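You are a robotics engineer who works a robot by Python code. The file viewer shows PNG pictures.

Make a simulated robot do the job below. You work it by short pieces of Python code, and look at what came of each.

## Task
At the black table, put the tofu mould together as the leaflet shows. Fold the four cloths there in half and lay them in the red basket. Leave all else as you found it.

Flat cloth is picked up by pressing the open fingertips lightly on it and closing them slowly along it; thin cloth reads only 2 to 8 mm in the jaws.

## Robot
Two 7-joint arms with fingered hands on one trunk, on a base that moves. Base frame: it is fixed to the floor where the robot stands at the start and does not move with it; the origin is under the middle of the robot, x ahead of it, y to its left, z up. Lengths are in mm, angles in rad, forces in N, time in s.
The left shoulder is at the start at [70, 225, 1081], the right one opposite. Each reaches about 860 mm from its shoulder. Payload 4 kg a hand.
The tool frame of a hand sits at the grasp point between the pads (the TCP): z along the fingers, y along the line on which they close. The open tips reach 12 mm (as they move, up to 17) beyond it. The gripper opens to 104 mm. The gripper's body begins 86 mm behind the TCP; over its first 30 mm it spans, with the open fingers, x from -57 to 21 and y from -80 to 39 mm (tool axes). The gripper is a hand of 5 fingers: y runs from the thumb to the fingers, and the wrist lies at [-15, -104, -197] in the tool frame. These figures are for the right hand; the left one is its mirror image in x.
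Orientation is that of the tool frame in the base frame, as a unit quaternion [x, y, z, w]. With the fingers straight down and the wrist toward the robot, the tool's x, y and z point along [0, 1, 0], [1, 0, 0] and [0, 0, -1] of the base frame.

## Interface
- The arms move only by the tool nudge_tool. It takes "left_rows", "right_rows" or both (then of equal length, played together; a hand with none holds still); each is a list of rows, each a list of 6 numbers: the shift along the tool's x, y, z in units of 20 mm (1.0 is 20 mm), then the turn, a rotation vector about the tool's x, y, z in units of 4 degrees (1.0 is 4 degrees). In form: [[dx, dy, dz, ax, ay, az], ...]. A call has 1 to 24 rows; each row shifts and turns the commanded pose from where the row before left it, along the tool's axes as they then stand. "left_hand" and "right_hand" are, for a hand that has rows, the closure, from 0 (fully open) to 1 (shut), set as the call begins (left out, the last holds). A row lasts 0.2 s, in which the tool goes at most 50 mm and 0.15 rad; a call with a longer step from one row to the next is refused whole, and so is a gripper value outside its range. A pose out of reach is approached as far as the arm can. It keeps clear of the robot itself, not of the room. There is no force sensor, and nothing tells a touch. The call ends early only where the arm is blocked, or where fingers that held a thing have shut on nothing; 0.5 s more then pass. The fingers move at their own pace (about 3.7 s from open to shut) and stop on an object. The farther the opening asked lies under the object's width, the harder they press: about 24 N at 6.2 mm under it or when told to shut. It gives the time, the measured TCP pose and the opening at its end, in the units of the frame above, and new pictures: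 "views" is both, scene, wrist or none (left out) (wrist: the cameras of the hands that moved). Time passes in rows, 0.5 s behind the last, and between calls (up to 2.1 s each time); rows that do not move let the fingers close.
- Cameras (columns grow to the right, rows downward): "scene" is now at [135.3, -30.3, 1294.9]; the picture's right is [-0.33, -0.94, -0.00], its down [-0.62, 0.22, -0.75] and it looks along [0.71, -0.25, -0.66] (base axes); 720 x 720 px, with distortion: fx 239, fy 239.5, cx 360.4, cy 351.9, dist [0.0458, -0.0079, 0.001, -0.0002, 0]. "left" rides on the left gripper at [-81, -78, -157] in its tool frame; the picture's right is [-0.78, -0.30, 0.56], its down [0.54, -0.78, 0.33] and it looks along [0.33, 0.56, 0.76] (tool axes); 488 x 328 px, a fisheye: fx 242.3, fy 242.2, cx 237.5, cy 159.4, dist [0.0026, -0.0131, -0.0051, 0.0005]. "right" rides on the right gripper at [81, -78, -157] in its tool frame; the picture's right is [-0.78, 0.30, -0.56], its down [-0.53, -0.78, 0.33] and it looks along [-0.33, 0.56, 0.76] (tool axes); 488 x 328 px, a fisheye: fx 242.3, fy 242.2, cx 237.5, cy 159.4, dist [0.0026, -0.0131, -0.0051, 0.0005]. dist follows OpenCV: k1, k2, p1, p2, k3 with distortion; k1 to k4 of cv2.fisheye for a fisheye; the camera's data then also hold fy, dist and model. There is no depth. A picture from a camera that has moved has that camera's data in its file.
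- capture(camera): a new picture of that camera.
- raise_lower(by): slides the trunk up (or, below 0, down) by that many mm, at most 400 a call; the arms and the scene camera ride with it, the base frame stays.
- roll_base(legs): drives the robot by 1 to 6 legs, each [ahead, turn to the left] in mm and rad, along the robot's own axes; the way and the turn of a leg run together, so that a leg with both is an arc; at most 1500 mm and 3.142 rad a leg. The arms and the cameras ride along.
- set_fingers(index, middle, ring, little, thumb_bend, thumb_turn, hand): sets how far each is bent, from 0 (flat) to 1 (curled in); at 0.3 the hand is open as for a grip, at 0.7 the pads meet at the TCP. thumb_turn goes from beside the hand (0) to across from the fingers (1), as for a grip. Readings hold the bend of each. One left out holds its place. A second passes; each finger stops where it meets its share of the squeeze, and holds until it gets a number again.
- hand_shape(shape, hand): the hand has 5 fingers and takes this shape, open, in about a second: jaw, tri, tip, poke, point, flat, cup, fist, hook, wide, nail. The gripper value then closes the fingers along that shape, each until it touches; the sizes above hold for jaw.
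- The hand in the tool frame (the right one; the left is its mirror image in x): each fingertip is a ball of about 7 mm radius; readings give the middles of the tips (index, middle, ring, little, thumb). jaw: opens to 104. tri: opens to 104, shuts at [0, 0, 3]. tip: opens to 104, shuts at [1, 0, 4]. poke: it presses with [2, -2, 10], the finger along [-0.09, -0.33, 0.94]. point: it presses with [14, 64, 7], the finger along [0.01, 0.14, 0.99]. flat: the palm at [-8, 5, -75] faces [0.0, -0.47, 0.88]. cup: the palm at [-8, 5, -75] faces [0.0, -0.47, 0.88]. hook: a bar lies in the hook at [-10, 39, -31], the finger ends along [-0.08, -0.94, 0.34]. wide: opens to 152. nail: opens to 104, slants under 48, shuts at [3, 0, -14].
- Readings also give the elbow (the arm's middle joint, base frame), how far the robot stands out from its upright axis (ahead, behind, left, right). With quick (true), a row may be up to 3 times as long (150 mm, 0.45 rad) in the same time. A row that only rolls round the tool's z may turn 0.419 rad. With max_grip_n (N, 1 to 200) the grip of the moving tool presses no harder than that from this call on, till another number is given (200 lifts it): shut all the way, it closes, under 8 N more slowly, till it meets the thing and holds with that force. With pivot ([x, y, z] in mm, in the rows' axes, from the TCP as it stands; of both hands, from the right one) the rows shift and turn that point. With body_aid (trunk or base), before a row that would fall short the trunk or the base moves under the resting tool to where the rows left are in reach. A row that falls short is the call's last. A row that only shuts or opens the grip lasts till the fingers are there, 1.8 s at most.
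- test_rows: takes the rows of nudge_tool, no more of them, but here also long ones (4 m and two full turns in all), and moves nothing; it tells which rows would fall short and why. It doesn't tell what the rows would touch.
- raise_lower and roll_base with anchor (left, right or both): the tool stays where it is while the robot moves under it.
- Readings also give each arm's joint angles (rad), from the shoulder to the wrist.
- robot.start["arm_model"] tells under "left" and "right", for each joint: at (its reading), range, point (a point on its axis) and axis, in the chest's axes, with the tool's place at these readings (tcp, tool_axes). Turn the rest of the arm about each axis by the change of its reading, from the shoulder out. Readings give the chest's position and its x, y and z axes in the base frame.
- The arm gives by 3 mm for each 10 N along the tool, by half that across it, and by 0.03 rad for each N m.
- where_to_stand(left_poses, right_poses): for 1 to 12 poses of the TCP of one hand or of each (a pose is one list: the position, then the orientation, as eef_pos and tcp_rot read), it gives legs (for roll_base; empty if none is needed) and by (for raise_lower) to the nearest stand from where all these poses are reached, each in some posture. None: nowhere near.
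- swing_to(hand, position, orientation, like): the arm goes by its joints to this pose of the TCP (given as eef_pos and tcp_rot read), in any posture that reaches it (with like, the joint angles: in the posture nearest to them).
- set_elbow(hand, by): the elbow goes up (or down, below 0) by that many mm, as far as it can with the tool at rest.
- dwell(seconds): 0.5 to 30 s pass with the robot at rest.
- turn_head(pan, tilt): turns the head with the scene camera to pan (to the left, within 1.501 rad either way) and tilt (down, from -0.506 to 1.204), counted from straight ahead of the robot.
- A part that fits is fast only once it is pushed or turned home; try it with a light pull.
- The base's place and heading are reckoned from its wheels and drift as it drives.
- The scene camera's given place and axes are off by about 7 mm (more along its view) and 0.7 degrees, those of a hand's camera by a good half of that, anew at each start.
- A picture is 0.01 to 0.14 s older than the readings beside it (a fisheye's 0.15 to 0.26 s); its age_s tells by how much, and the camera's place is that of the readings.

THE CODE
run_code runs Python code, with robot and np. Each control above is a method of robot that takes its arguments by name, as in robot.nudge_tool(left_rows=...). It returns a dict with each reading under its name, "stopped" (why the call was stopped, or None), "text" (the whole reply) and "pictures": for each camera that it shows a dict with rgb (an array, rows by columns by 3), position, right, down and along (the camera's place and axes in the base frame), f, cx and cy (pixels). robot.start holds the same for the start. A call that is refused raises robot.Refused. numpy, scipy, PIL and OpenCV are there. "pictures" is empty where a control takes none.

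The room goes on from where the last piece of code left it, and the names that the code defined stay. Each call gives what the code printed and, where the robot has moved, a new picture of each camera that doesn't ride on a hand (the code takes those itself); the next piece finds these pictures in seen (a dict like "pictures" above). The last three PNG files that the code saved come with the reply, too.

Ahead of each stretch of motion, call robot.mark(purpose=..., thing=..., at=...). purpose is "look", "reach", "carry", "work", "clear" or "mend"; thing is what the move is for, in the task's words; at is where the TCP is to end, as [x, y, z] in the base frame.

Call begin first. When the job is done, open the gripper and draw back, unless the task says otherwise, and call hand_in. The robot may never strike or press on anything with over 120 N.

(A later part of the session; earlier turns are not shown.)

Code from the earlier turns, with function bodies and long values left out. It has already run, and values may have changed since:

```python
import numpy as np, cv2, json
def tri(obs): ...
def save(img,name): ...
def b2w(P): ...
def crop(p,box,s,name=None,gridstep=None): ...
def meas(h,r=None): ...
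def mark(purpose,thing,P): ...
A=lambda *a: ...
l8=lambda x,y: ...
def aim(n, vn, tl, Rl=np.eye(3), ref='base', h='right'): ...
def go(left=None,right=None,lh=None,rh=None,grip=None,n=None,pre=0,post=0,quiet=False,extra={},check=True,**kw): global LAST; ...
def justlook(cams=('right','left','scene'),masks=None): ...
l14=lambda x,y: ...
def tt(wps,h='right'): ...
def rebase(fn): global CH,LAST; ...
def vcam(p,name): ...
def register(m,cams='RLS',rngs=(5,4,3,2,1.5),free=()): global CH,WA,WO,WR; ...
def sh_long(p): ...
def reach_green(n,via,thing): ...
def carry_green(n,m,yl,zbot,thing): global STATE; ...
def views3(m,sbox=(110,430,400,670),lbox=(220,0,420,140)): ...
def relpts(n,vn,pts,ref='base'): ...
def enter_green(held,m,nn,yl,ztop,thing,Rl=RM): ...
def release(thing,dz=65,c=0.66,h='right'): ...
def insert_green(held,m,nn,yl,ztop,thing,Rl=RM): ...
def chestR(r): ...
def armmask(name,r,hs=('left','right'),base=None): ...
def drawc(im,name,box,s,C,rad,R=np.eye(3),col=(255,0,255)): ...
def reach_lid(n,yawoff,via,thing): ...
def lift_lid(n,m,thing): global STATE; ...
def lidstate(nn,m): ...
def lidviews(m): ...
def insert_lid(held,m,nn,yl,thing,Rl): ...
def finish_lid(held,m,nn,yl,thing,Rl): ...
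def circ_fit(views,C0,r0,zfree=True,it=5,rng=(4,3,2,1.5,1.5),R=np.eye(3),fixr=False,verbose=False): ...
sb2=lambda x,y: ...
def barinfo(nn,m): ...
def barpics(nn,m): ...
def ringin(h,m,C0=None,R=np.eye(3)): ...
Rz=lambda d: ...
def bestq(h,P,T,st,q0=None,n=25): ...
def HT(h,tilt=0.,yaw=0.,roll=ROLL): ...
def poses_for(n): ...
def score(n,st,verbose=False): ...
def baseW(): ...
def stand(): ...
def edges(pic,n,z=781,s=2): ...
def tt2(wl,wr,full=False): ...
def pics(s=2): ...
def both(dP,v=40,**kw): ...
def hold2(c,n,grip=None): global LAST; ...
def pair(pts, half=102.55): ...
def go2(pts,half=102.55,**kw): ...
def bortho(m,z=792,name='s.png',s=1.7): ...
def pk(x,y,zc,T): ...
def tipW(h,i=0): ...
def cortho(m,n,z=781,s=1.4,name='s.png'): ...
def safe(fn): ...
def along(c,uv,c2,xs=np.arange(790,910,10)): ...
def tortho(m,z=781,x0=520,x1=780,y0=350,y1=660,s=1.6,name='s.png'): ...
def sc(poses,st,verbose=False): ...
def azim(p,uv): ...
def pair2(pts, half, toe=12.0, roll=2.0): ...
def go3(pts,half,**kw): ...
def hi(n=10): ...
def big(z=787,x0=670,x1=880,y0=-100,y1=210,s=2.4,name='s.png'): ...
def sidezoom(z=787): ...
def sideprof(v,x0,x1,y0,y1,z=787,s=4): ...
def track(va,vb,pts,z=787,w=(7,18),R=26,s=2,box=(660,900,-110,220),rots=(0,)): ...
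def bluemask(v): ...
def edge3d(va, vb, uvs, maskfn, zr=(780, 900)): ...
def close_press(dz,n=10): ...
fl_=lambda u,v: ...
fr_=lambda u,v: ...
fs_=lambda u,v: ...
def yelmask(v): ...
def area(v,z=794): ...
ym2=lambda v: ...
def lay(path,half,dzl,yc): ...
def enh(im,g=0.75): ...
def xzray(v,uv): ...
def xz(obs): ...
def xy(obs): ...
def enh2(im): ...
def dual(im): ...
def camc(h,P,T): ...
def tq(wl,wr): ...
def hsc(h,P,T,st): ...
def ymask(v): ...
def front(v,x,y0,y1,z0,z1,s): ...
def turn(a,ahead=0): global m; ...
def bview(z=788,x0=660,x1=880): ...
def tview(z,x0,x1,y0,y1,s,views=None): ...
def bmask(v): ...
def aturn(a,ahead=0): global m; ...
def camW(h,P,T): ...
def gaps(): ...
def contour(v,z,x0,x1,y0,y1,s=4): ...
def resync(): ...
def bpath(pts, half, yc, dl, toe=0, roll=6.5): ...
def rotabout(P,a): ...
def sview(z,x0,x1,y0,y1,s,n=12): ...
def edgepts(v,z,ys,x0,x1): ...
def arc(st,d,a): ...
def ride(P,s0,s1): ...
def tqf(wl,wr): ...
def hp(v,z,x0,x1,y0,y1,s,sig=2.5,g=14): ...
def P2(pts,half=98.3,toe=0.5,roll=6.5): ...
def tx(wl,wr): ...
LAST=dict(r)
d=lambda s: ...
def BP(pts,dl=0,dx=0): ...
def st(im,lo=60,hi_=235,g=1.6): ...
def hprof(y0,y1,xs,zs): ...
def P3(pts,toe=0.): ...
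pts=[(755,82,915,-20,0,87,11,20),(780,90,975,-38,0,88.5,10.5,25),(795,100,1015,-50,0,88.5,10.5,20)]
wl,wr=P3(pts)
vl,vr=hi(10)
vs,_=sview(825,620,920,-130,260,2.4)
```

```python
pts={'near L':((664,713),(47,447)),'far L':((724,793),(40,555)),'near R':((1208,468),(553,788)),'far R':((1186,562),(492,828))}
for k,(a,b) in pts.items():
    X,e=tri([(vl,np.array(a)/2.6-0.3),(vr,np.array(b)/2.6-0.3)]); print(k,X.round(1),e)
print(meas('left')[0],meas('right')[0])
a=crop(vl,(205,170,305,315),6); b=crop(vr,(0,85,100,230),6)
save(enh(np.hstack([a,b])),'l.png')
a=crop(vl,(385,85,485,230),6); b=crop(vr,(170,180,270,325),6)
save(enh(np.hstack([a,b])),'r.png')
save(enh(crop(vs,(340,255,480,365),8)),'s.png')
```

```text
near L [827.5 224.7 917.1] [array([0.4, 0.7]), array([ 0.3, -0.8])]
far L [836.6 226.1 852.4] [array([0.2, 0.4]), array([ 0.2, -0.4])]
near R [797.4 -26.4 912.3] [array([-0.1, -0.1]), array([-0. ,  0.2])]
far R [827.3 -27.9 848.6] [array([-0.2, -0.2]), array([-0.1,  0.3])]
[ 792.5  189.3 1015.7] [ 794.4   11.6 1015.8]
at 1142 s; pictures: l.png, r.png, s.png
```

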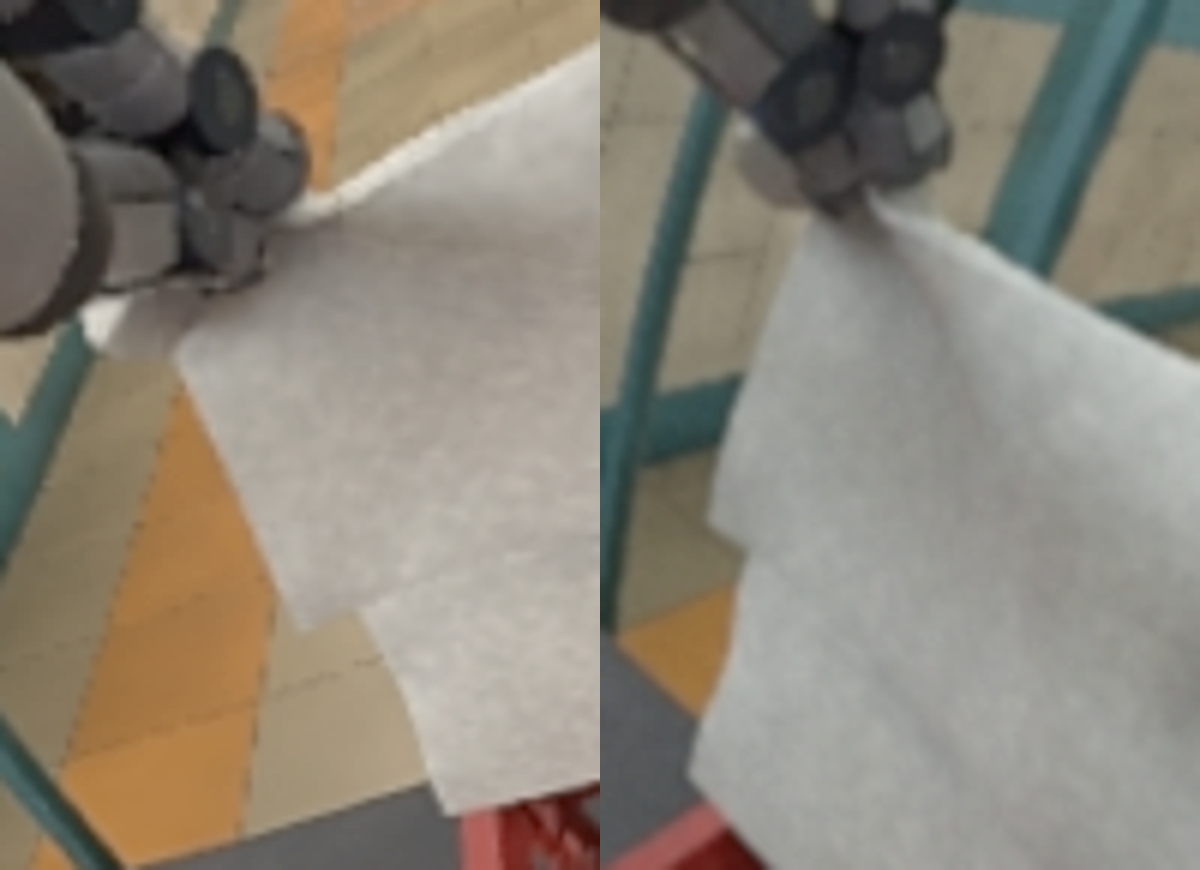

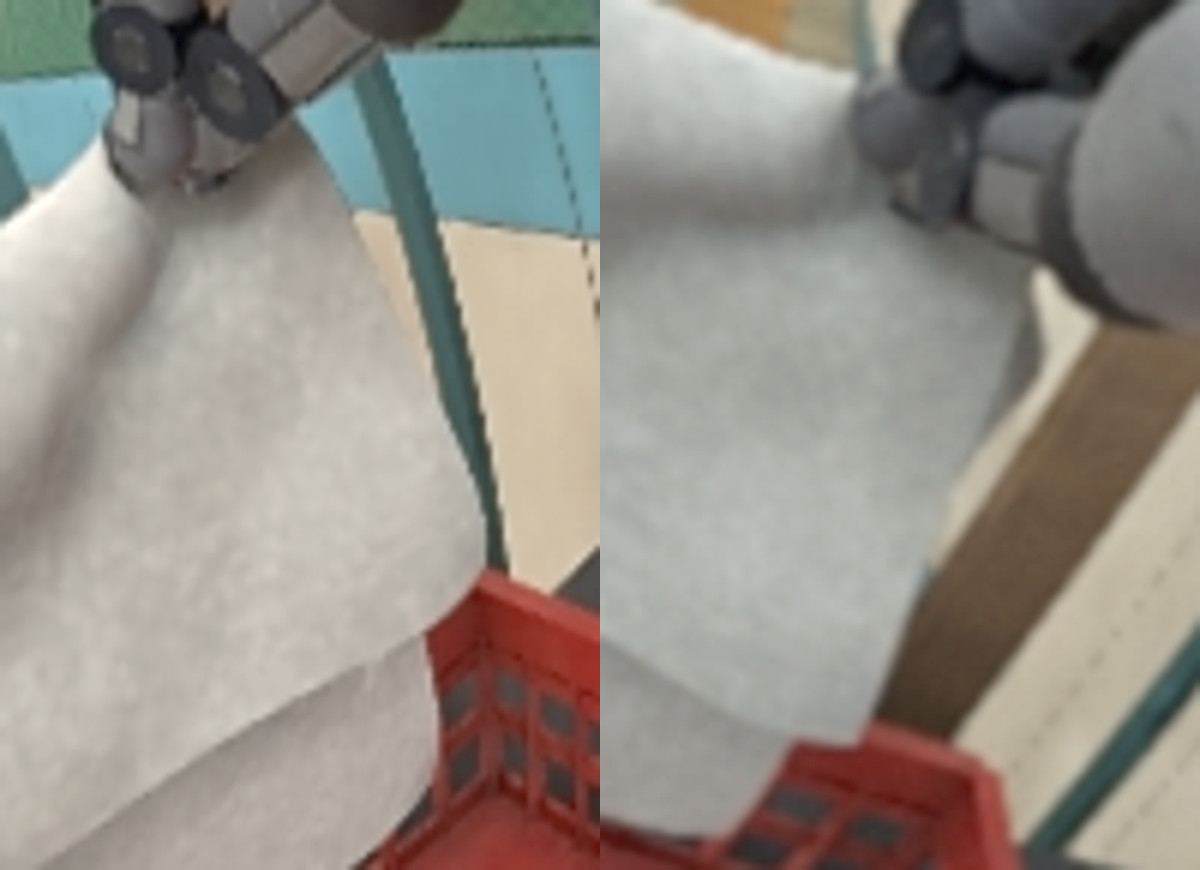

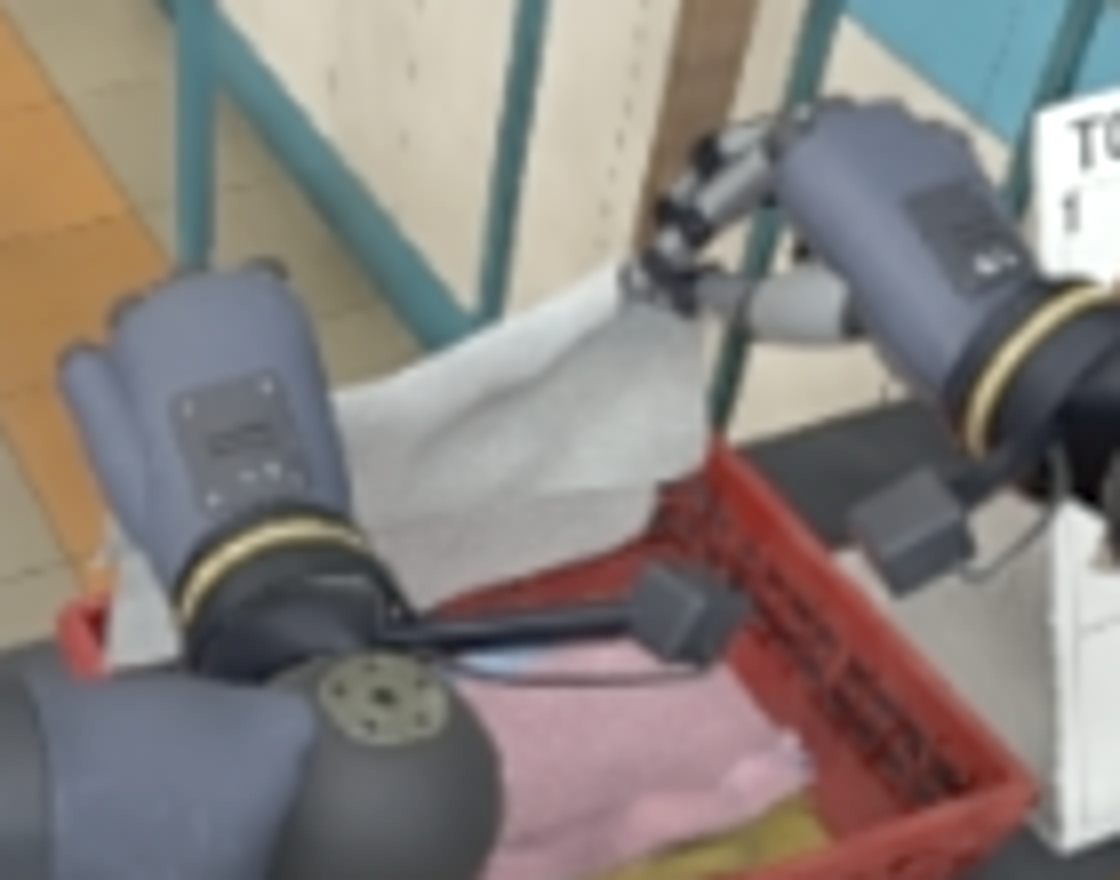

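```python
print(b2w(LAST['right_elbow']),b2w(LAST['left_elbow']))
trav=[(815,160,1035,-54,-4,88.5,10.5,40),(845,280,1035,-54,-10,88.5,10.5,45),(872,400,1005,-48,-8,88.5,10.5,45),(875,440,975,-42,-6,88.5,10.5,30)]
layp=[(852,440,945,-36,-6,88.5,10.5,25),(818,440,915,-30,-6,88.5,10.5,25),(778,440,880,-22,-6,88.5,10.5,25),(740,440,845,-14,-6,88.5,10.5,25),(708,440,817,-8,-6,88.5,10.5,20),(690,440,802,-4,-6,88.5,10.5,15)]
wl,wr=P3(trav); print(tx(wl,wr))
wl,wr=P3(trav+layp); print(tx(wl,wr))
```

```text
[ 271.1  -57.7 1078. ] [ 618.3  545.5 1105. ]
exact N=10 every row is in reach
exact N=22 every row is in reach
at 1142 s; pictures: scene
```

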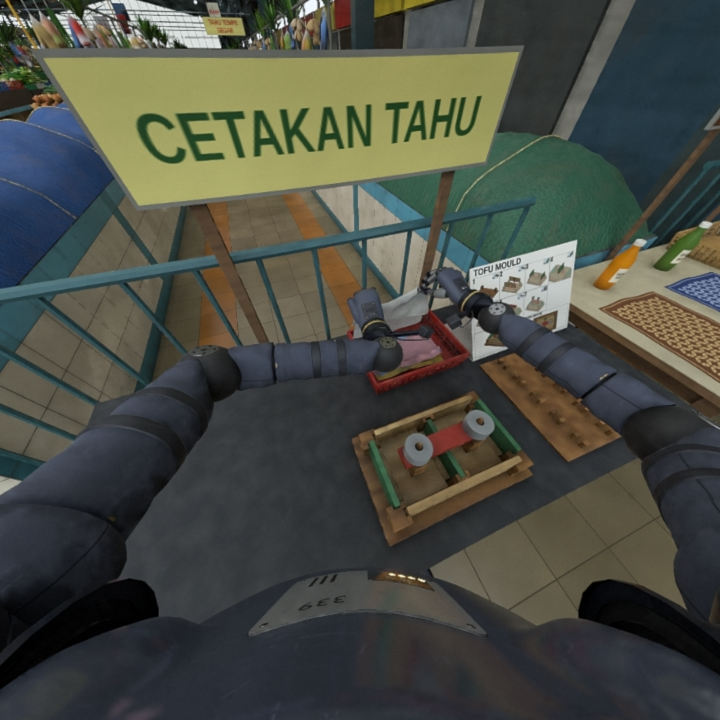

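```python
mark('mend','white cloth',A(690,440,802))
wl,wr=P3(trav)
safe(lambda: go(left=wl,right=wr,quiet=True)); gaps()
print(np.round(LAST['right_joint angles'],2),np.round(LAST['left_joint angles'],2),b2w(LAST['right_elbow']),b2w(LAST['left_elbow']))
m=pics(); vl,vr=hi(8)
save(enh(crop(vl,(0,0,488,328),2.2)),'l.png'); save(enh(crop(vr,(0,0,488,328),2.2)),'r.png')
wl,wr=P3(layp); print(tx(wl,wr))
```

```text
left gap idx 3.6 mid 9.3 open 0.0 [[-7.7, -3.3, 1.6], [10.4, 2.4, 4.6], [3.1, -6.9, 3.9]]
right gap idx 0.5 mid 8.9 open 0.0 [[8.3, -3.6, 2.5], [-9.3, 4.8, 5.7], [-1.5, -4.1, 3.6]]
[ 1.1  0.1 -1.6  1.3 -0.3 -0.8  1.7] [ 1.2  1.2 -1.7  1.9 -0.4 -0.9  2.1] [ 441.6  104.  1098. ] [ 560.5  855.5 1175. ]
exact N=13 every row is in reach
at 1145 s; pictures: scene, l.png, r.png
```

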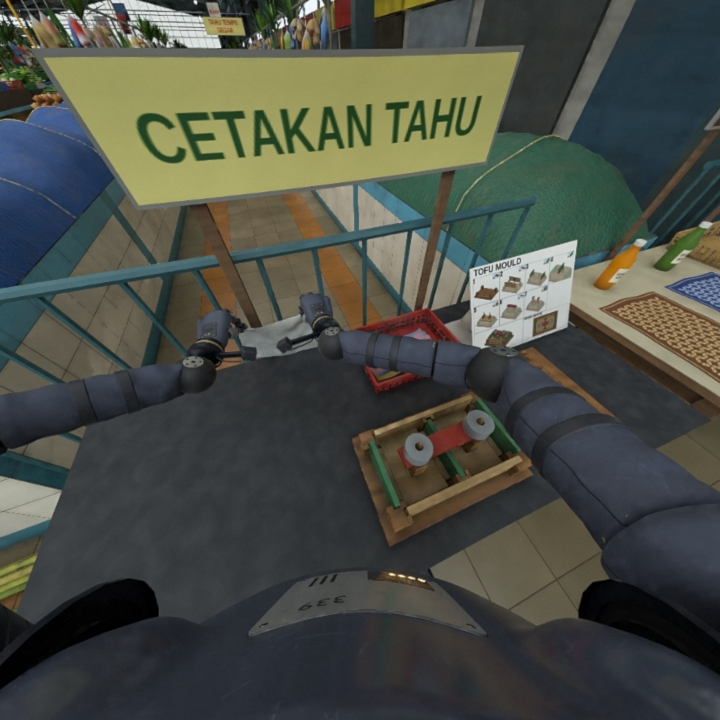

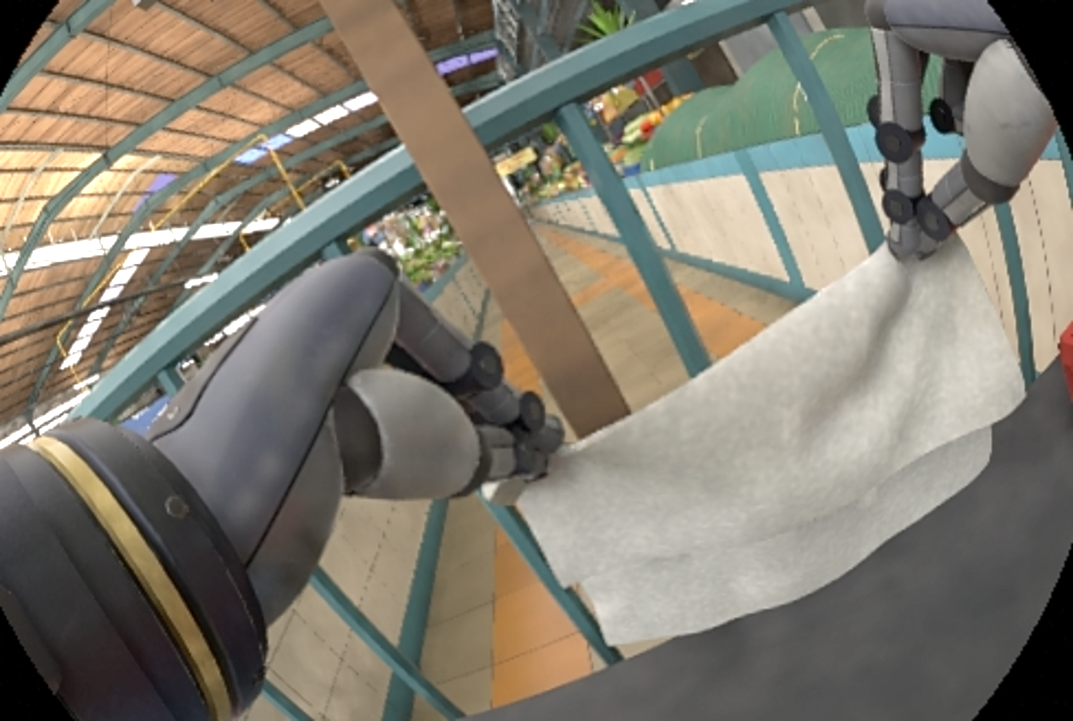

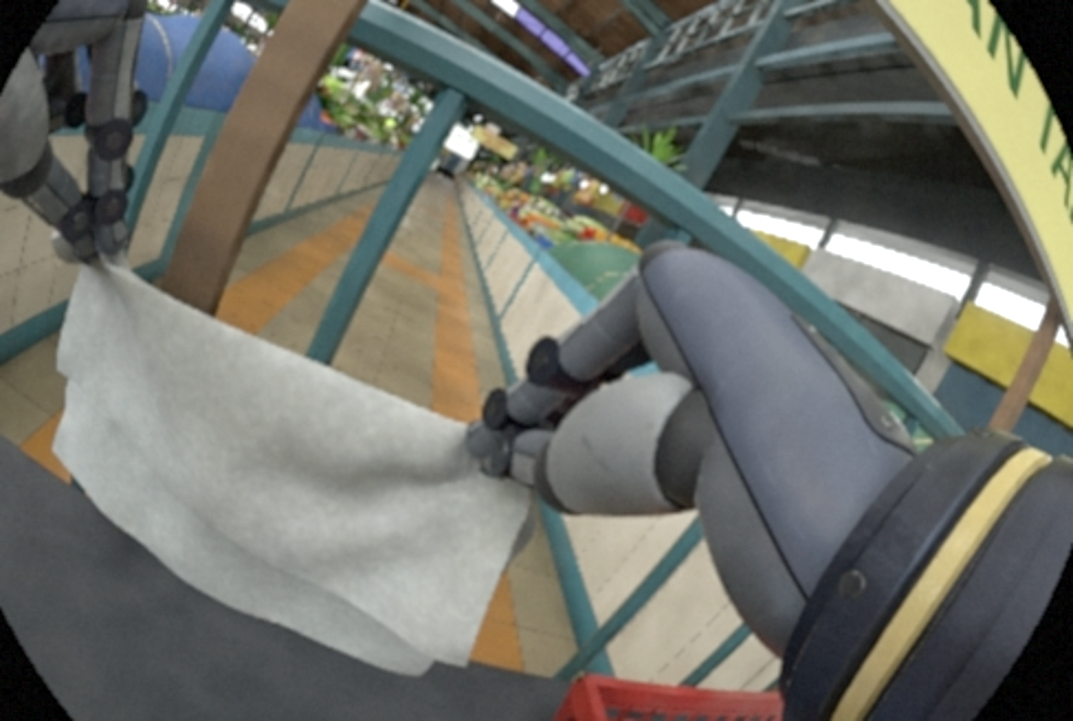

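```python
wl,wr=P3(layp[:3])
safe(lambda: go(left=wl,right=wr,quiet=True))
e=b2w(LAST['right_elbow']); print(e)
if e[2]>1030:
    wl,wr=P3(layp[3:]); safe(lambda: go(left=wl,right=wr,quiet=True))
gaps(); print(np.round(LAST['right_joint angles'],2),np.round(LAST['left_joint angles'],2),b2w(LAST['right_elbow']),b2w(LAST['left_elbow']))
m=pics(); vl,vr=hi(12)
save(enh(crop(vl,(0,0,488,328),2.4)),'l.png'); save(enh(crop(vr,(0,0,488,328),2.4)),'r.png')
tview(783,650,900,280,600,2.3)
```

```text
[ 416.1   72.2 1078. ]
left gap idx 2.8 mid 8.8 open 0.0 [[-8.1, -2.3, 2.2], [9.8, 3.7, 6.6], [2.4, -5.1, 4.8]]
right gap idx -0.9 mid 8.6 open 0.0 [[8.3, -3.6, 2.5], [-8.2, 5.9, 5.2], [-1.7, -2.7, 3.0]]
[ 1.   0.2 -1.7  1.6  0.3 -1.   1.5] [ 1.1  1.1 -1.9  2.1  0.1 -0.9  2. ] [ 399.    57.6 1064. ] [ 558.   851.1 1153. ]
at 1149 s; pictures: scene, l.png, r.png, s.png
```

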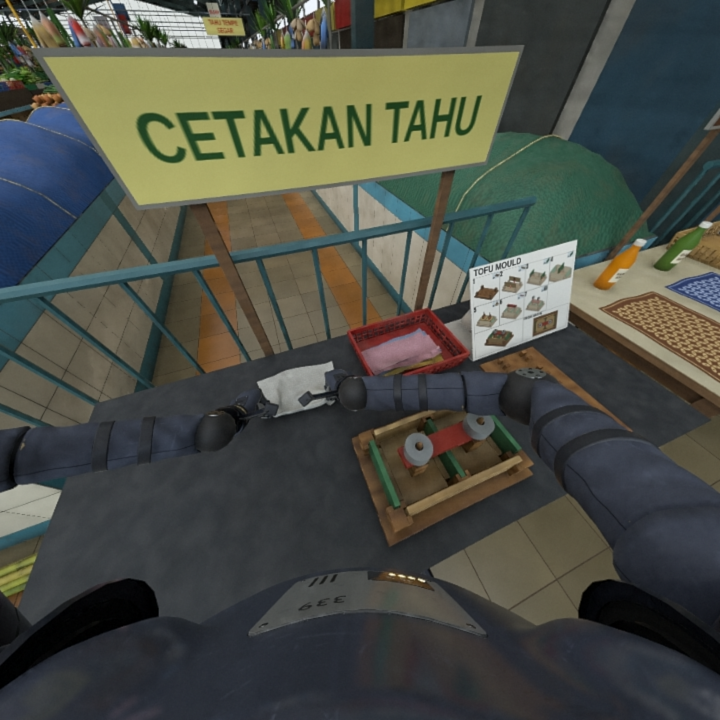

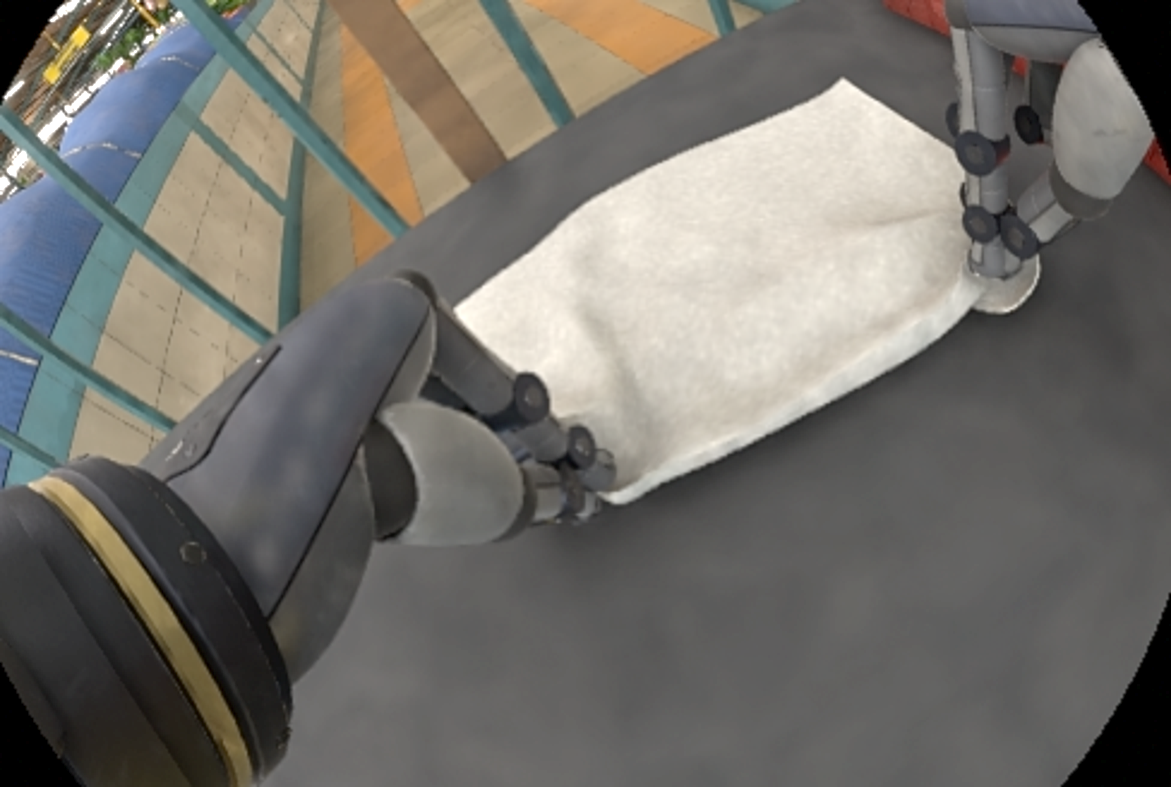

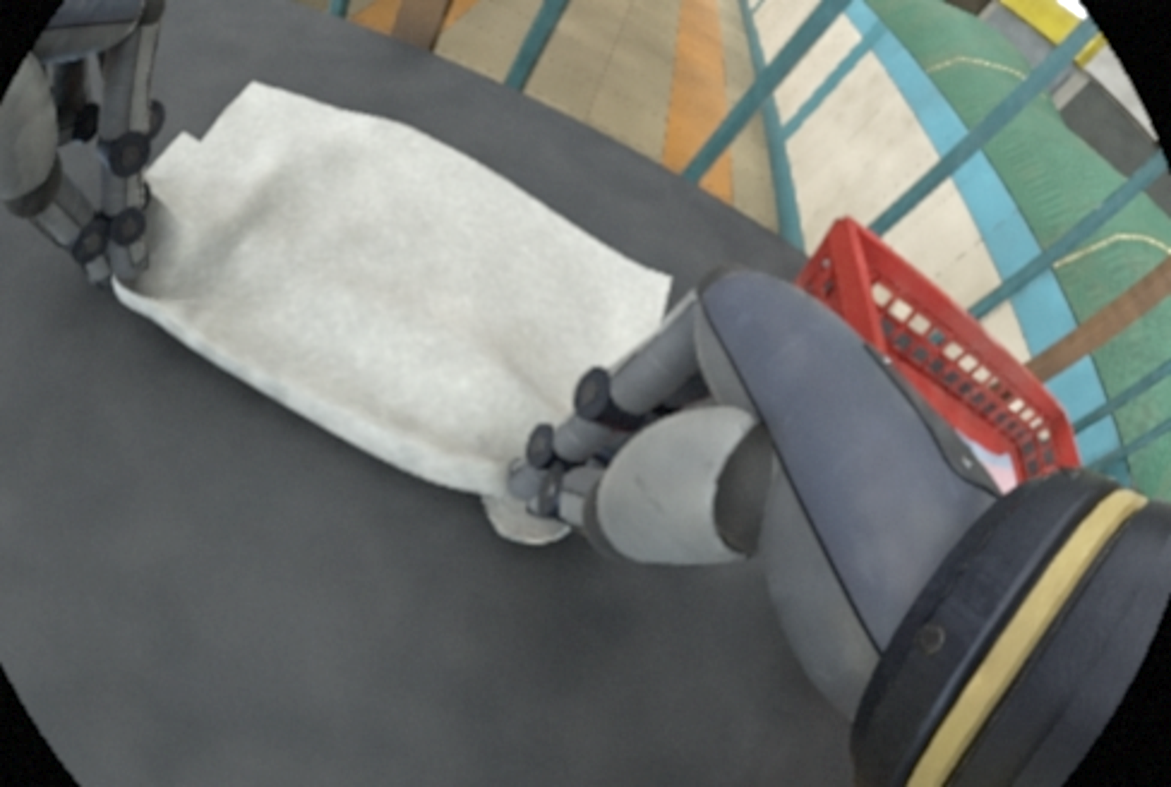

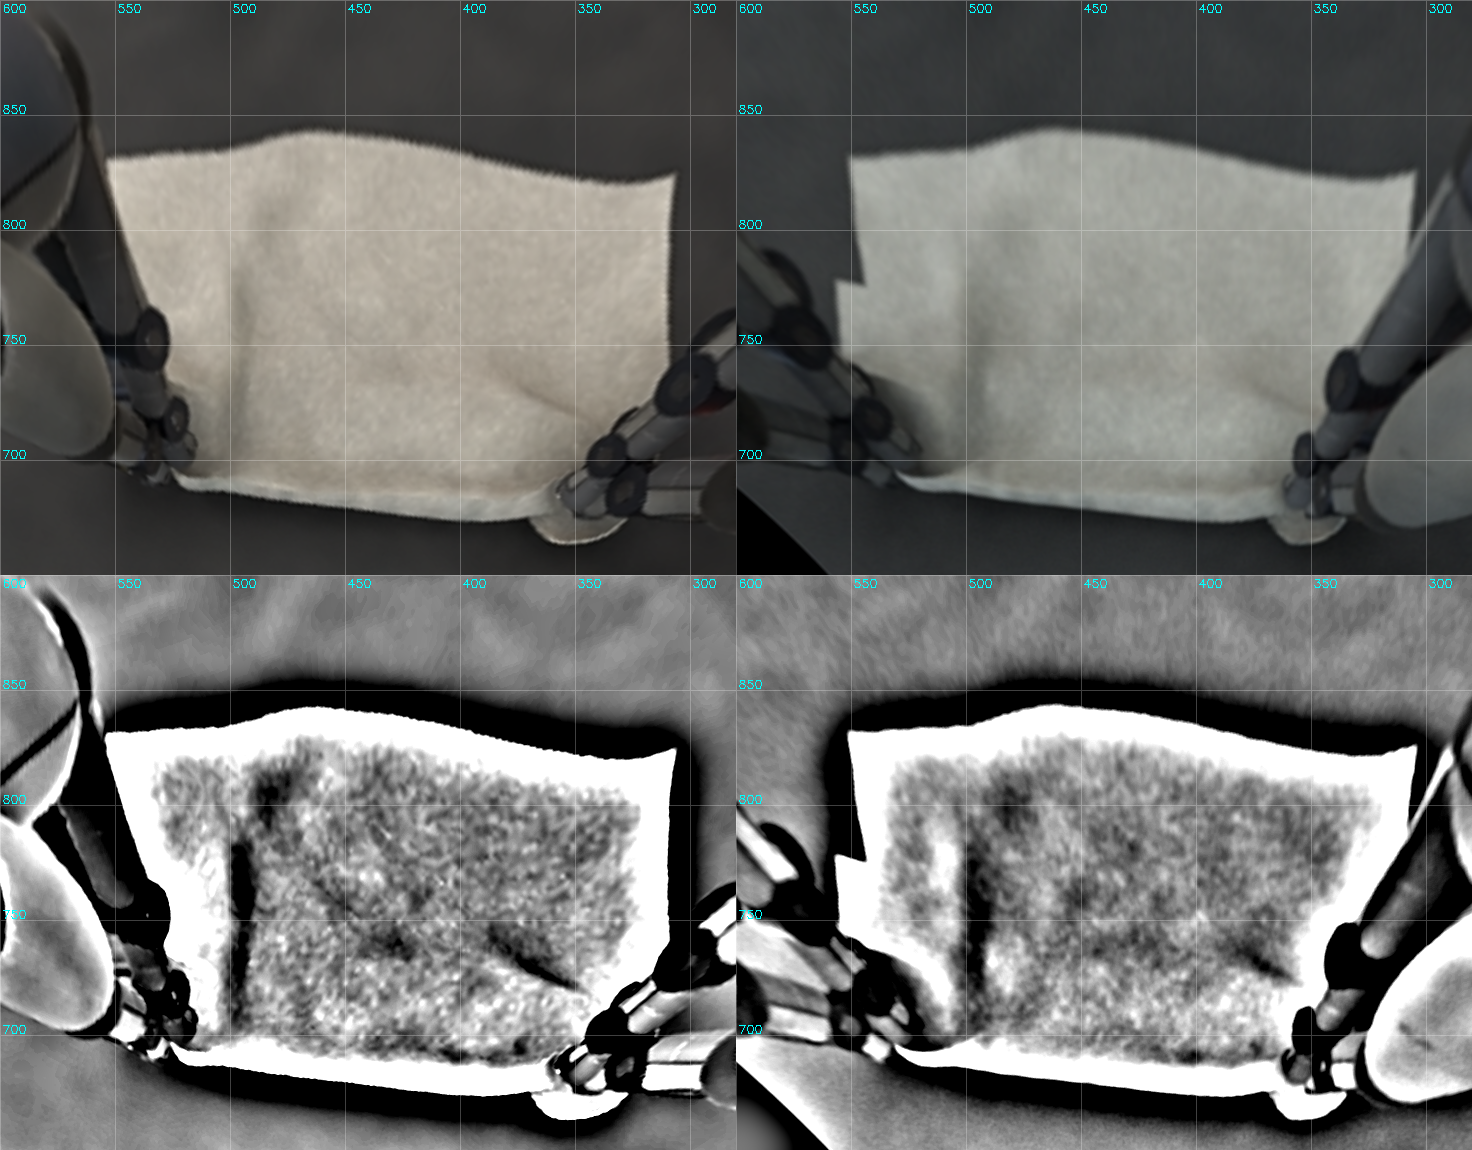

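```python
mark('mend','white cloth',A(700,440,835))
wl,wr=P3([(674,440,803,-4,-6,88.5,10.5,6)])
print(tx(wl,wr))
safe(lambda: go(left=wl,right=wr,lh=0.7,rh=0.7,n=5,quiet=True))
wl,wr=P3([(676,440,820,-4,-6,90,9.5,15),(696,436,842,-4,-5,99,6,20)])
print(tx(wl,wr))
safe(lambda: go(left=wl,right=wr,lh=0.6,rh=0.6,quiet=True)); gaps()
m=pics(); vl,vr=hi(16)
save(enh(crop(vl,(0,0,488,328),2.4)),'l.png'); save(enh(crop(vr,(0,0,488,328),2.4)),'r.png')
tview(783,640,870,280,600,2.3)
```

```text
exact N=4 every row is in reach
exact N=4 every row is in reach
left gap idx 56.6 mid 57.2 open 39.7 [[-7.8, 27.6, 4.3], [8.4, 28.2, 4.4], [-0.6, -29.0, 2.8]]
right gap idx 54.8 mid 55.9 open 40.6 [[9.2, 26.7, 3.7], [-8.3, 27.8, 4.5], [0.2, -28.1, 3.3]]
at 1152 s; pictures: scene, l.png, r.png, s.png
```

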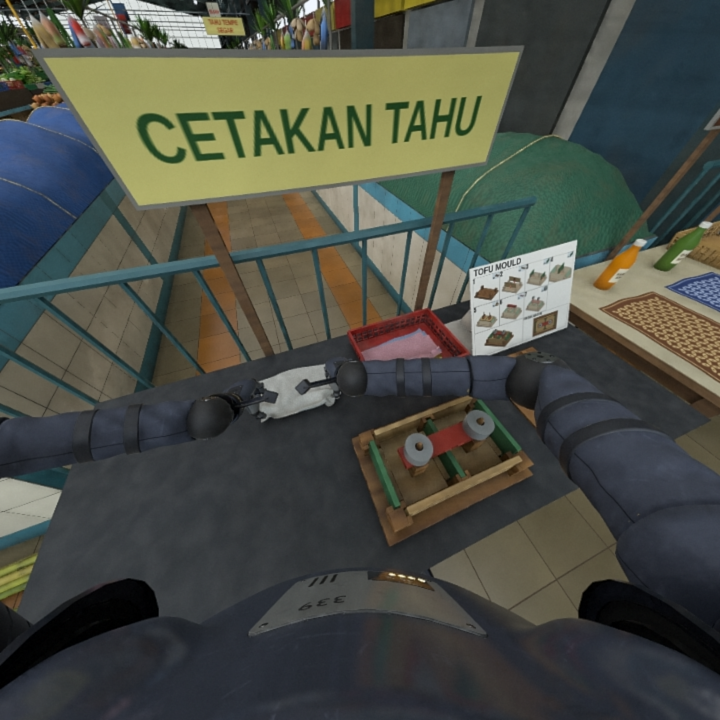

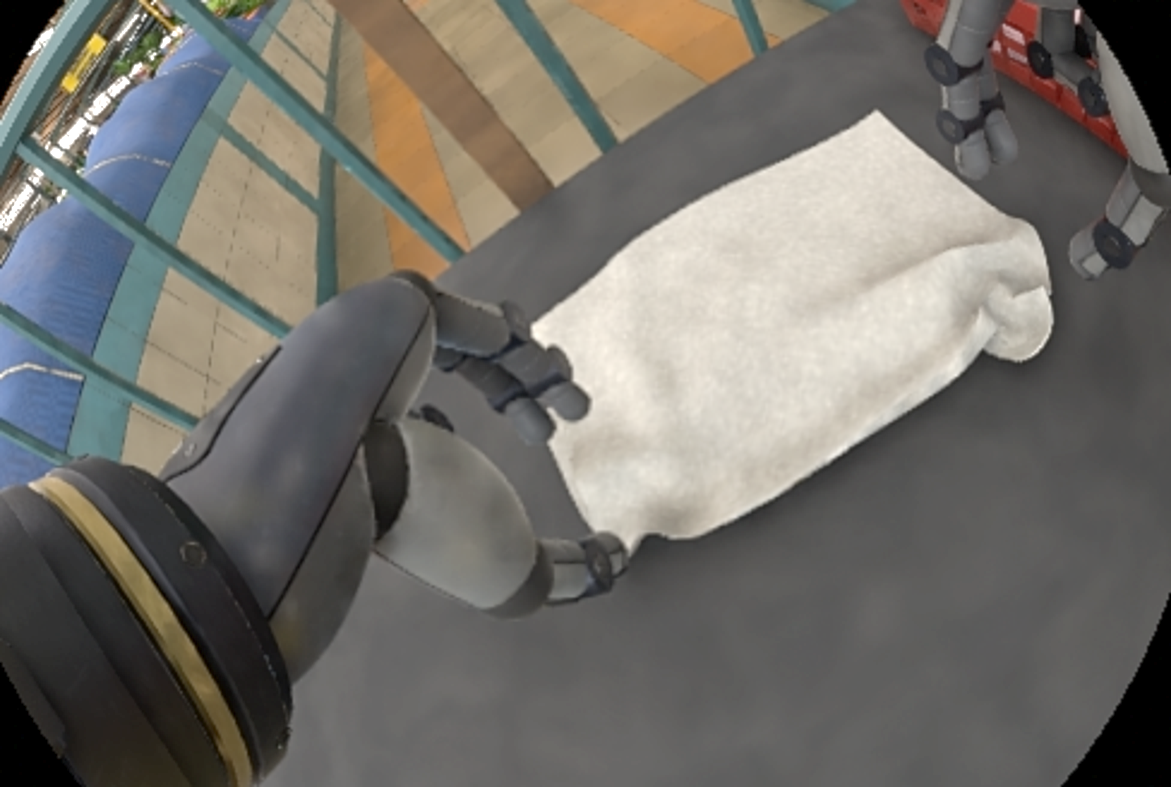

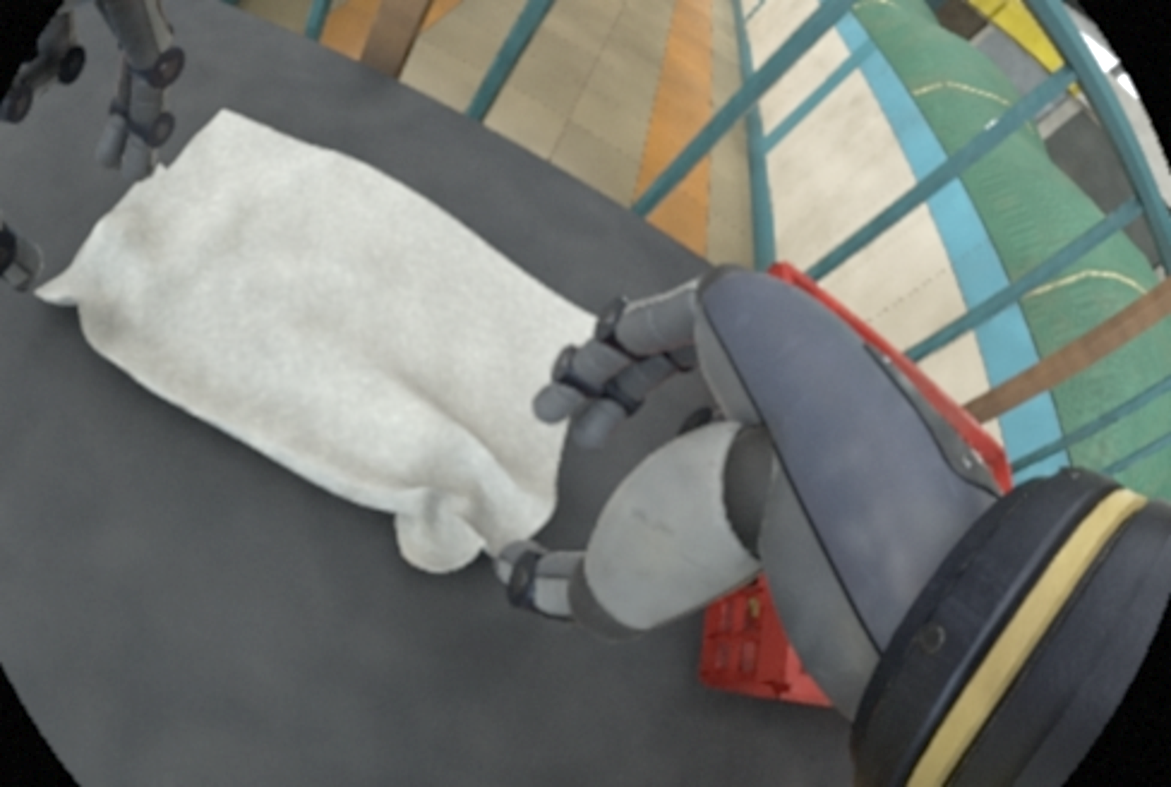

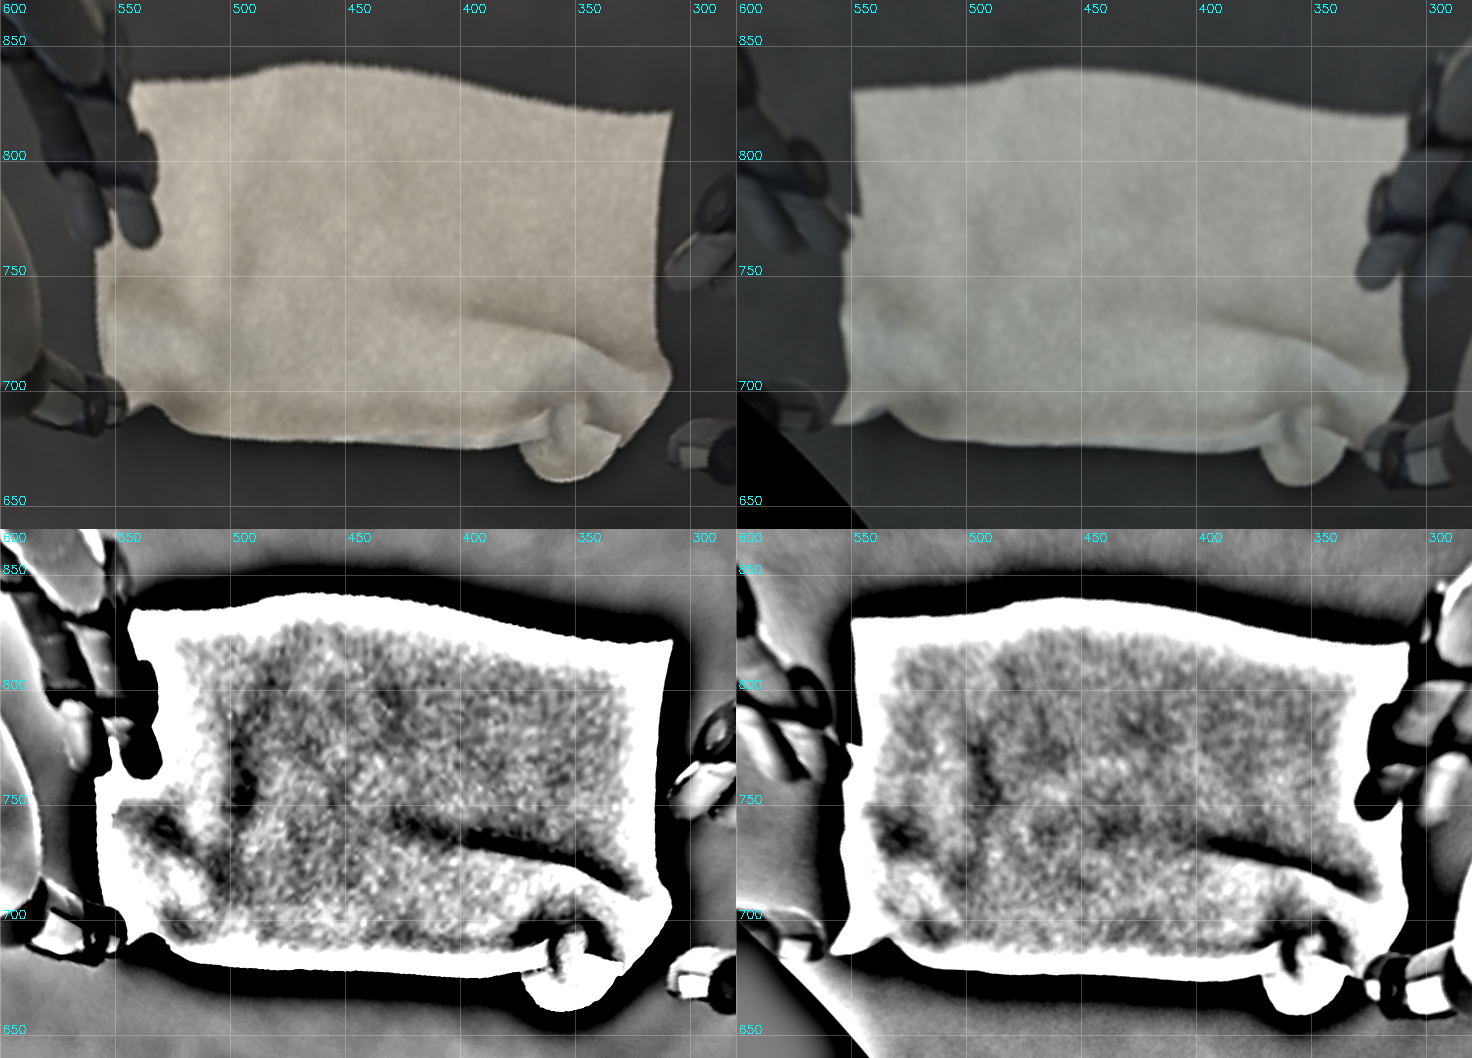

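```python
vl,vr=hi(40)
def st2(im,lo=70,hi_=215): 
    g=im.astype(float).mean(2); return np.repeat((255*np.clip((g-lo)/(hi_-lo),0,1)**1.5).astype(np.uint8)[...,None],3,2)
a=crop(vl,(350,70,450,170),8,gridstep=10); b=crop(vr,(145,150,245,250),8,gridstep=10)
save(np.hstack([a,b]),'r.png')
a=crop(vl,(215,150,315,250),8,gridstep=10); b=crop(vr,(0,55,100,155),8,gridstep=10)
save(np.hstack([a,b]),'l.png')
vs,img=sview(783,640,870,280,600,3.5,n=30); save(img,'s.png')
print(vl['position'],vr['position'])
```

```text
[ 603.9  478.1 1003.4] [604.5 403.  999.9]
at 1152 s; pictures: r.png, l.png, s.png
```

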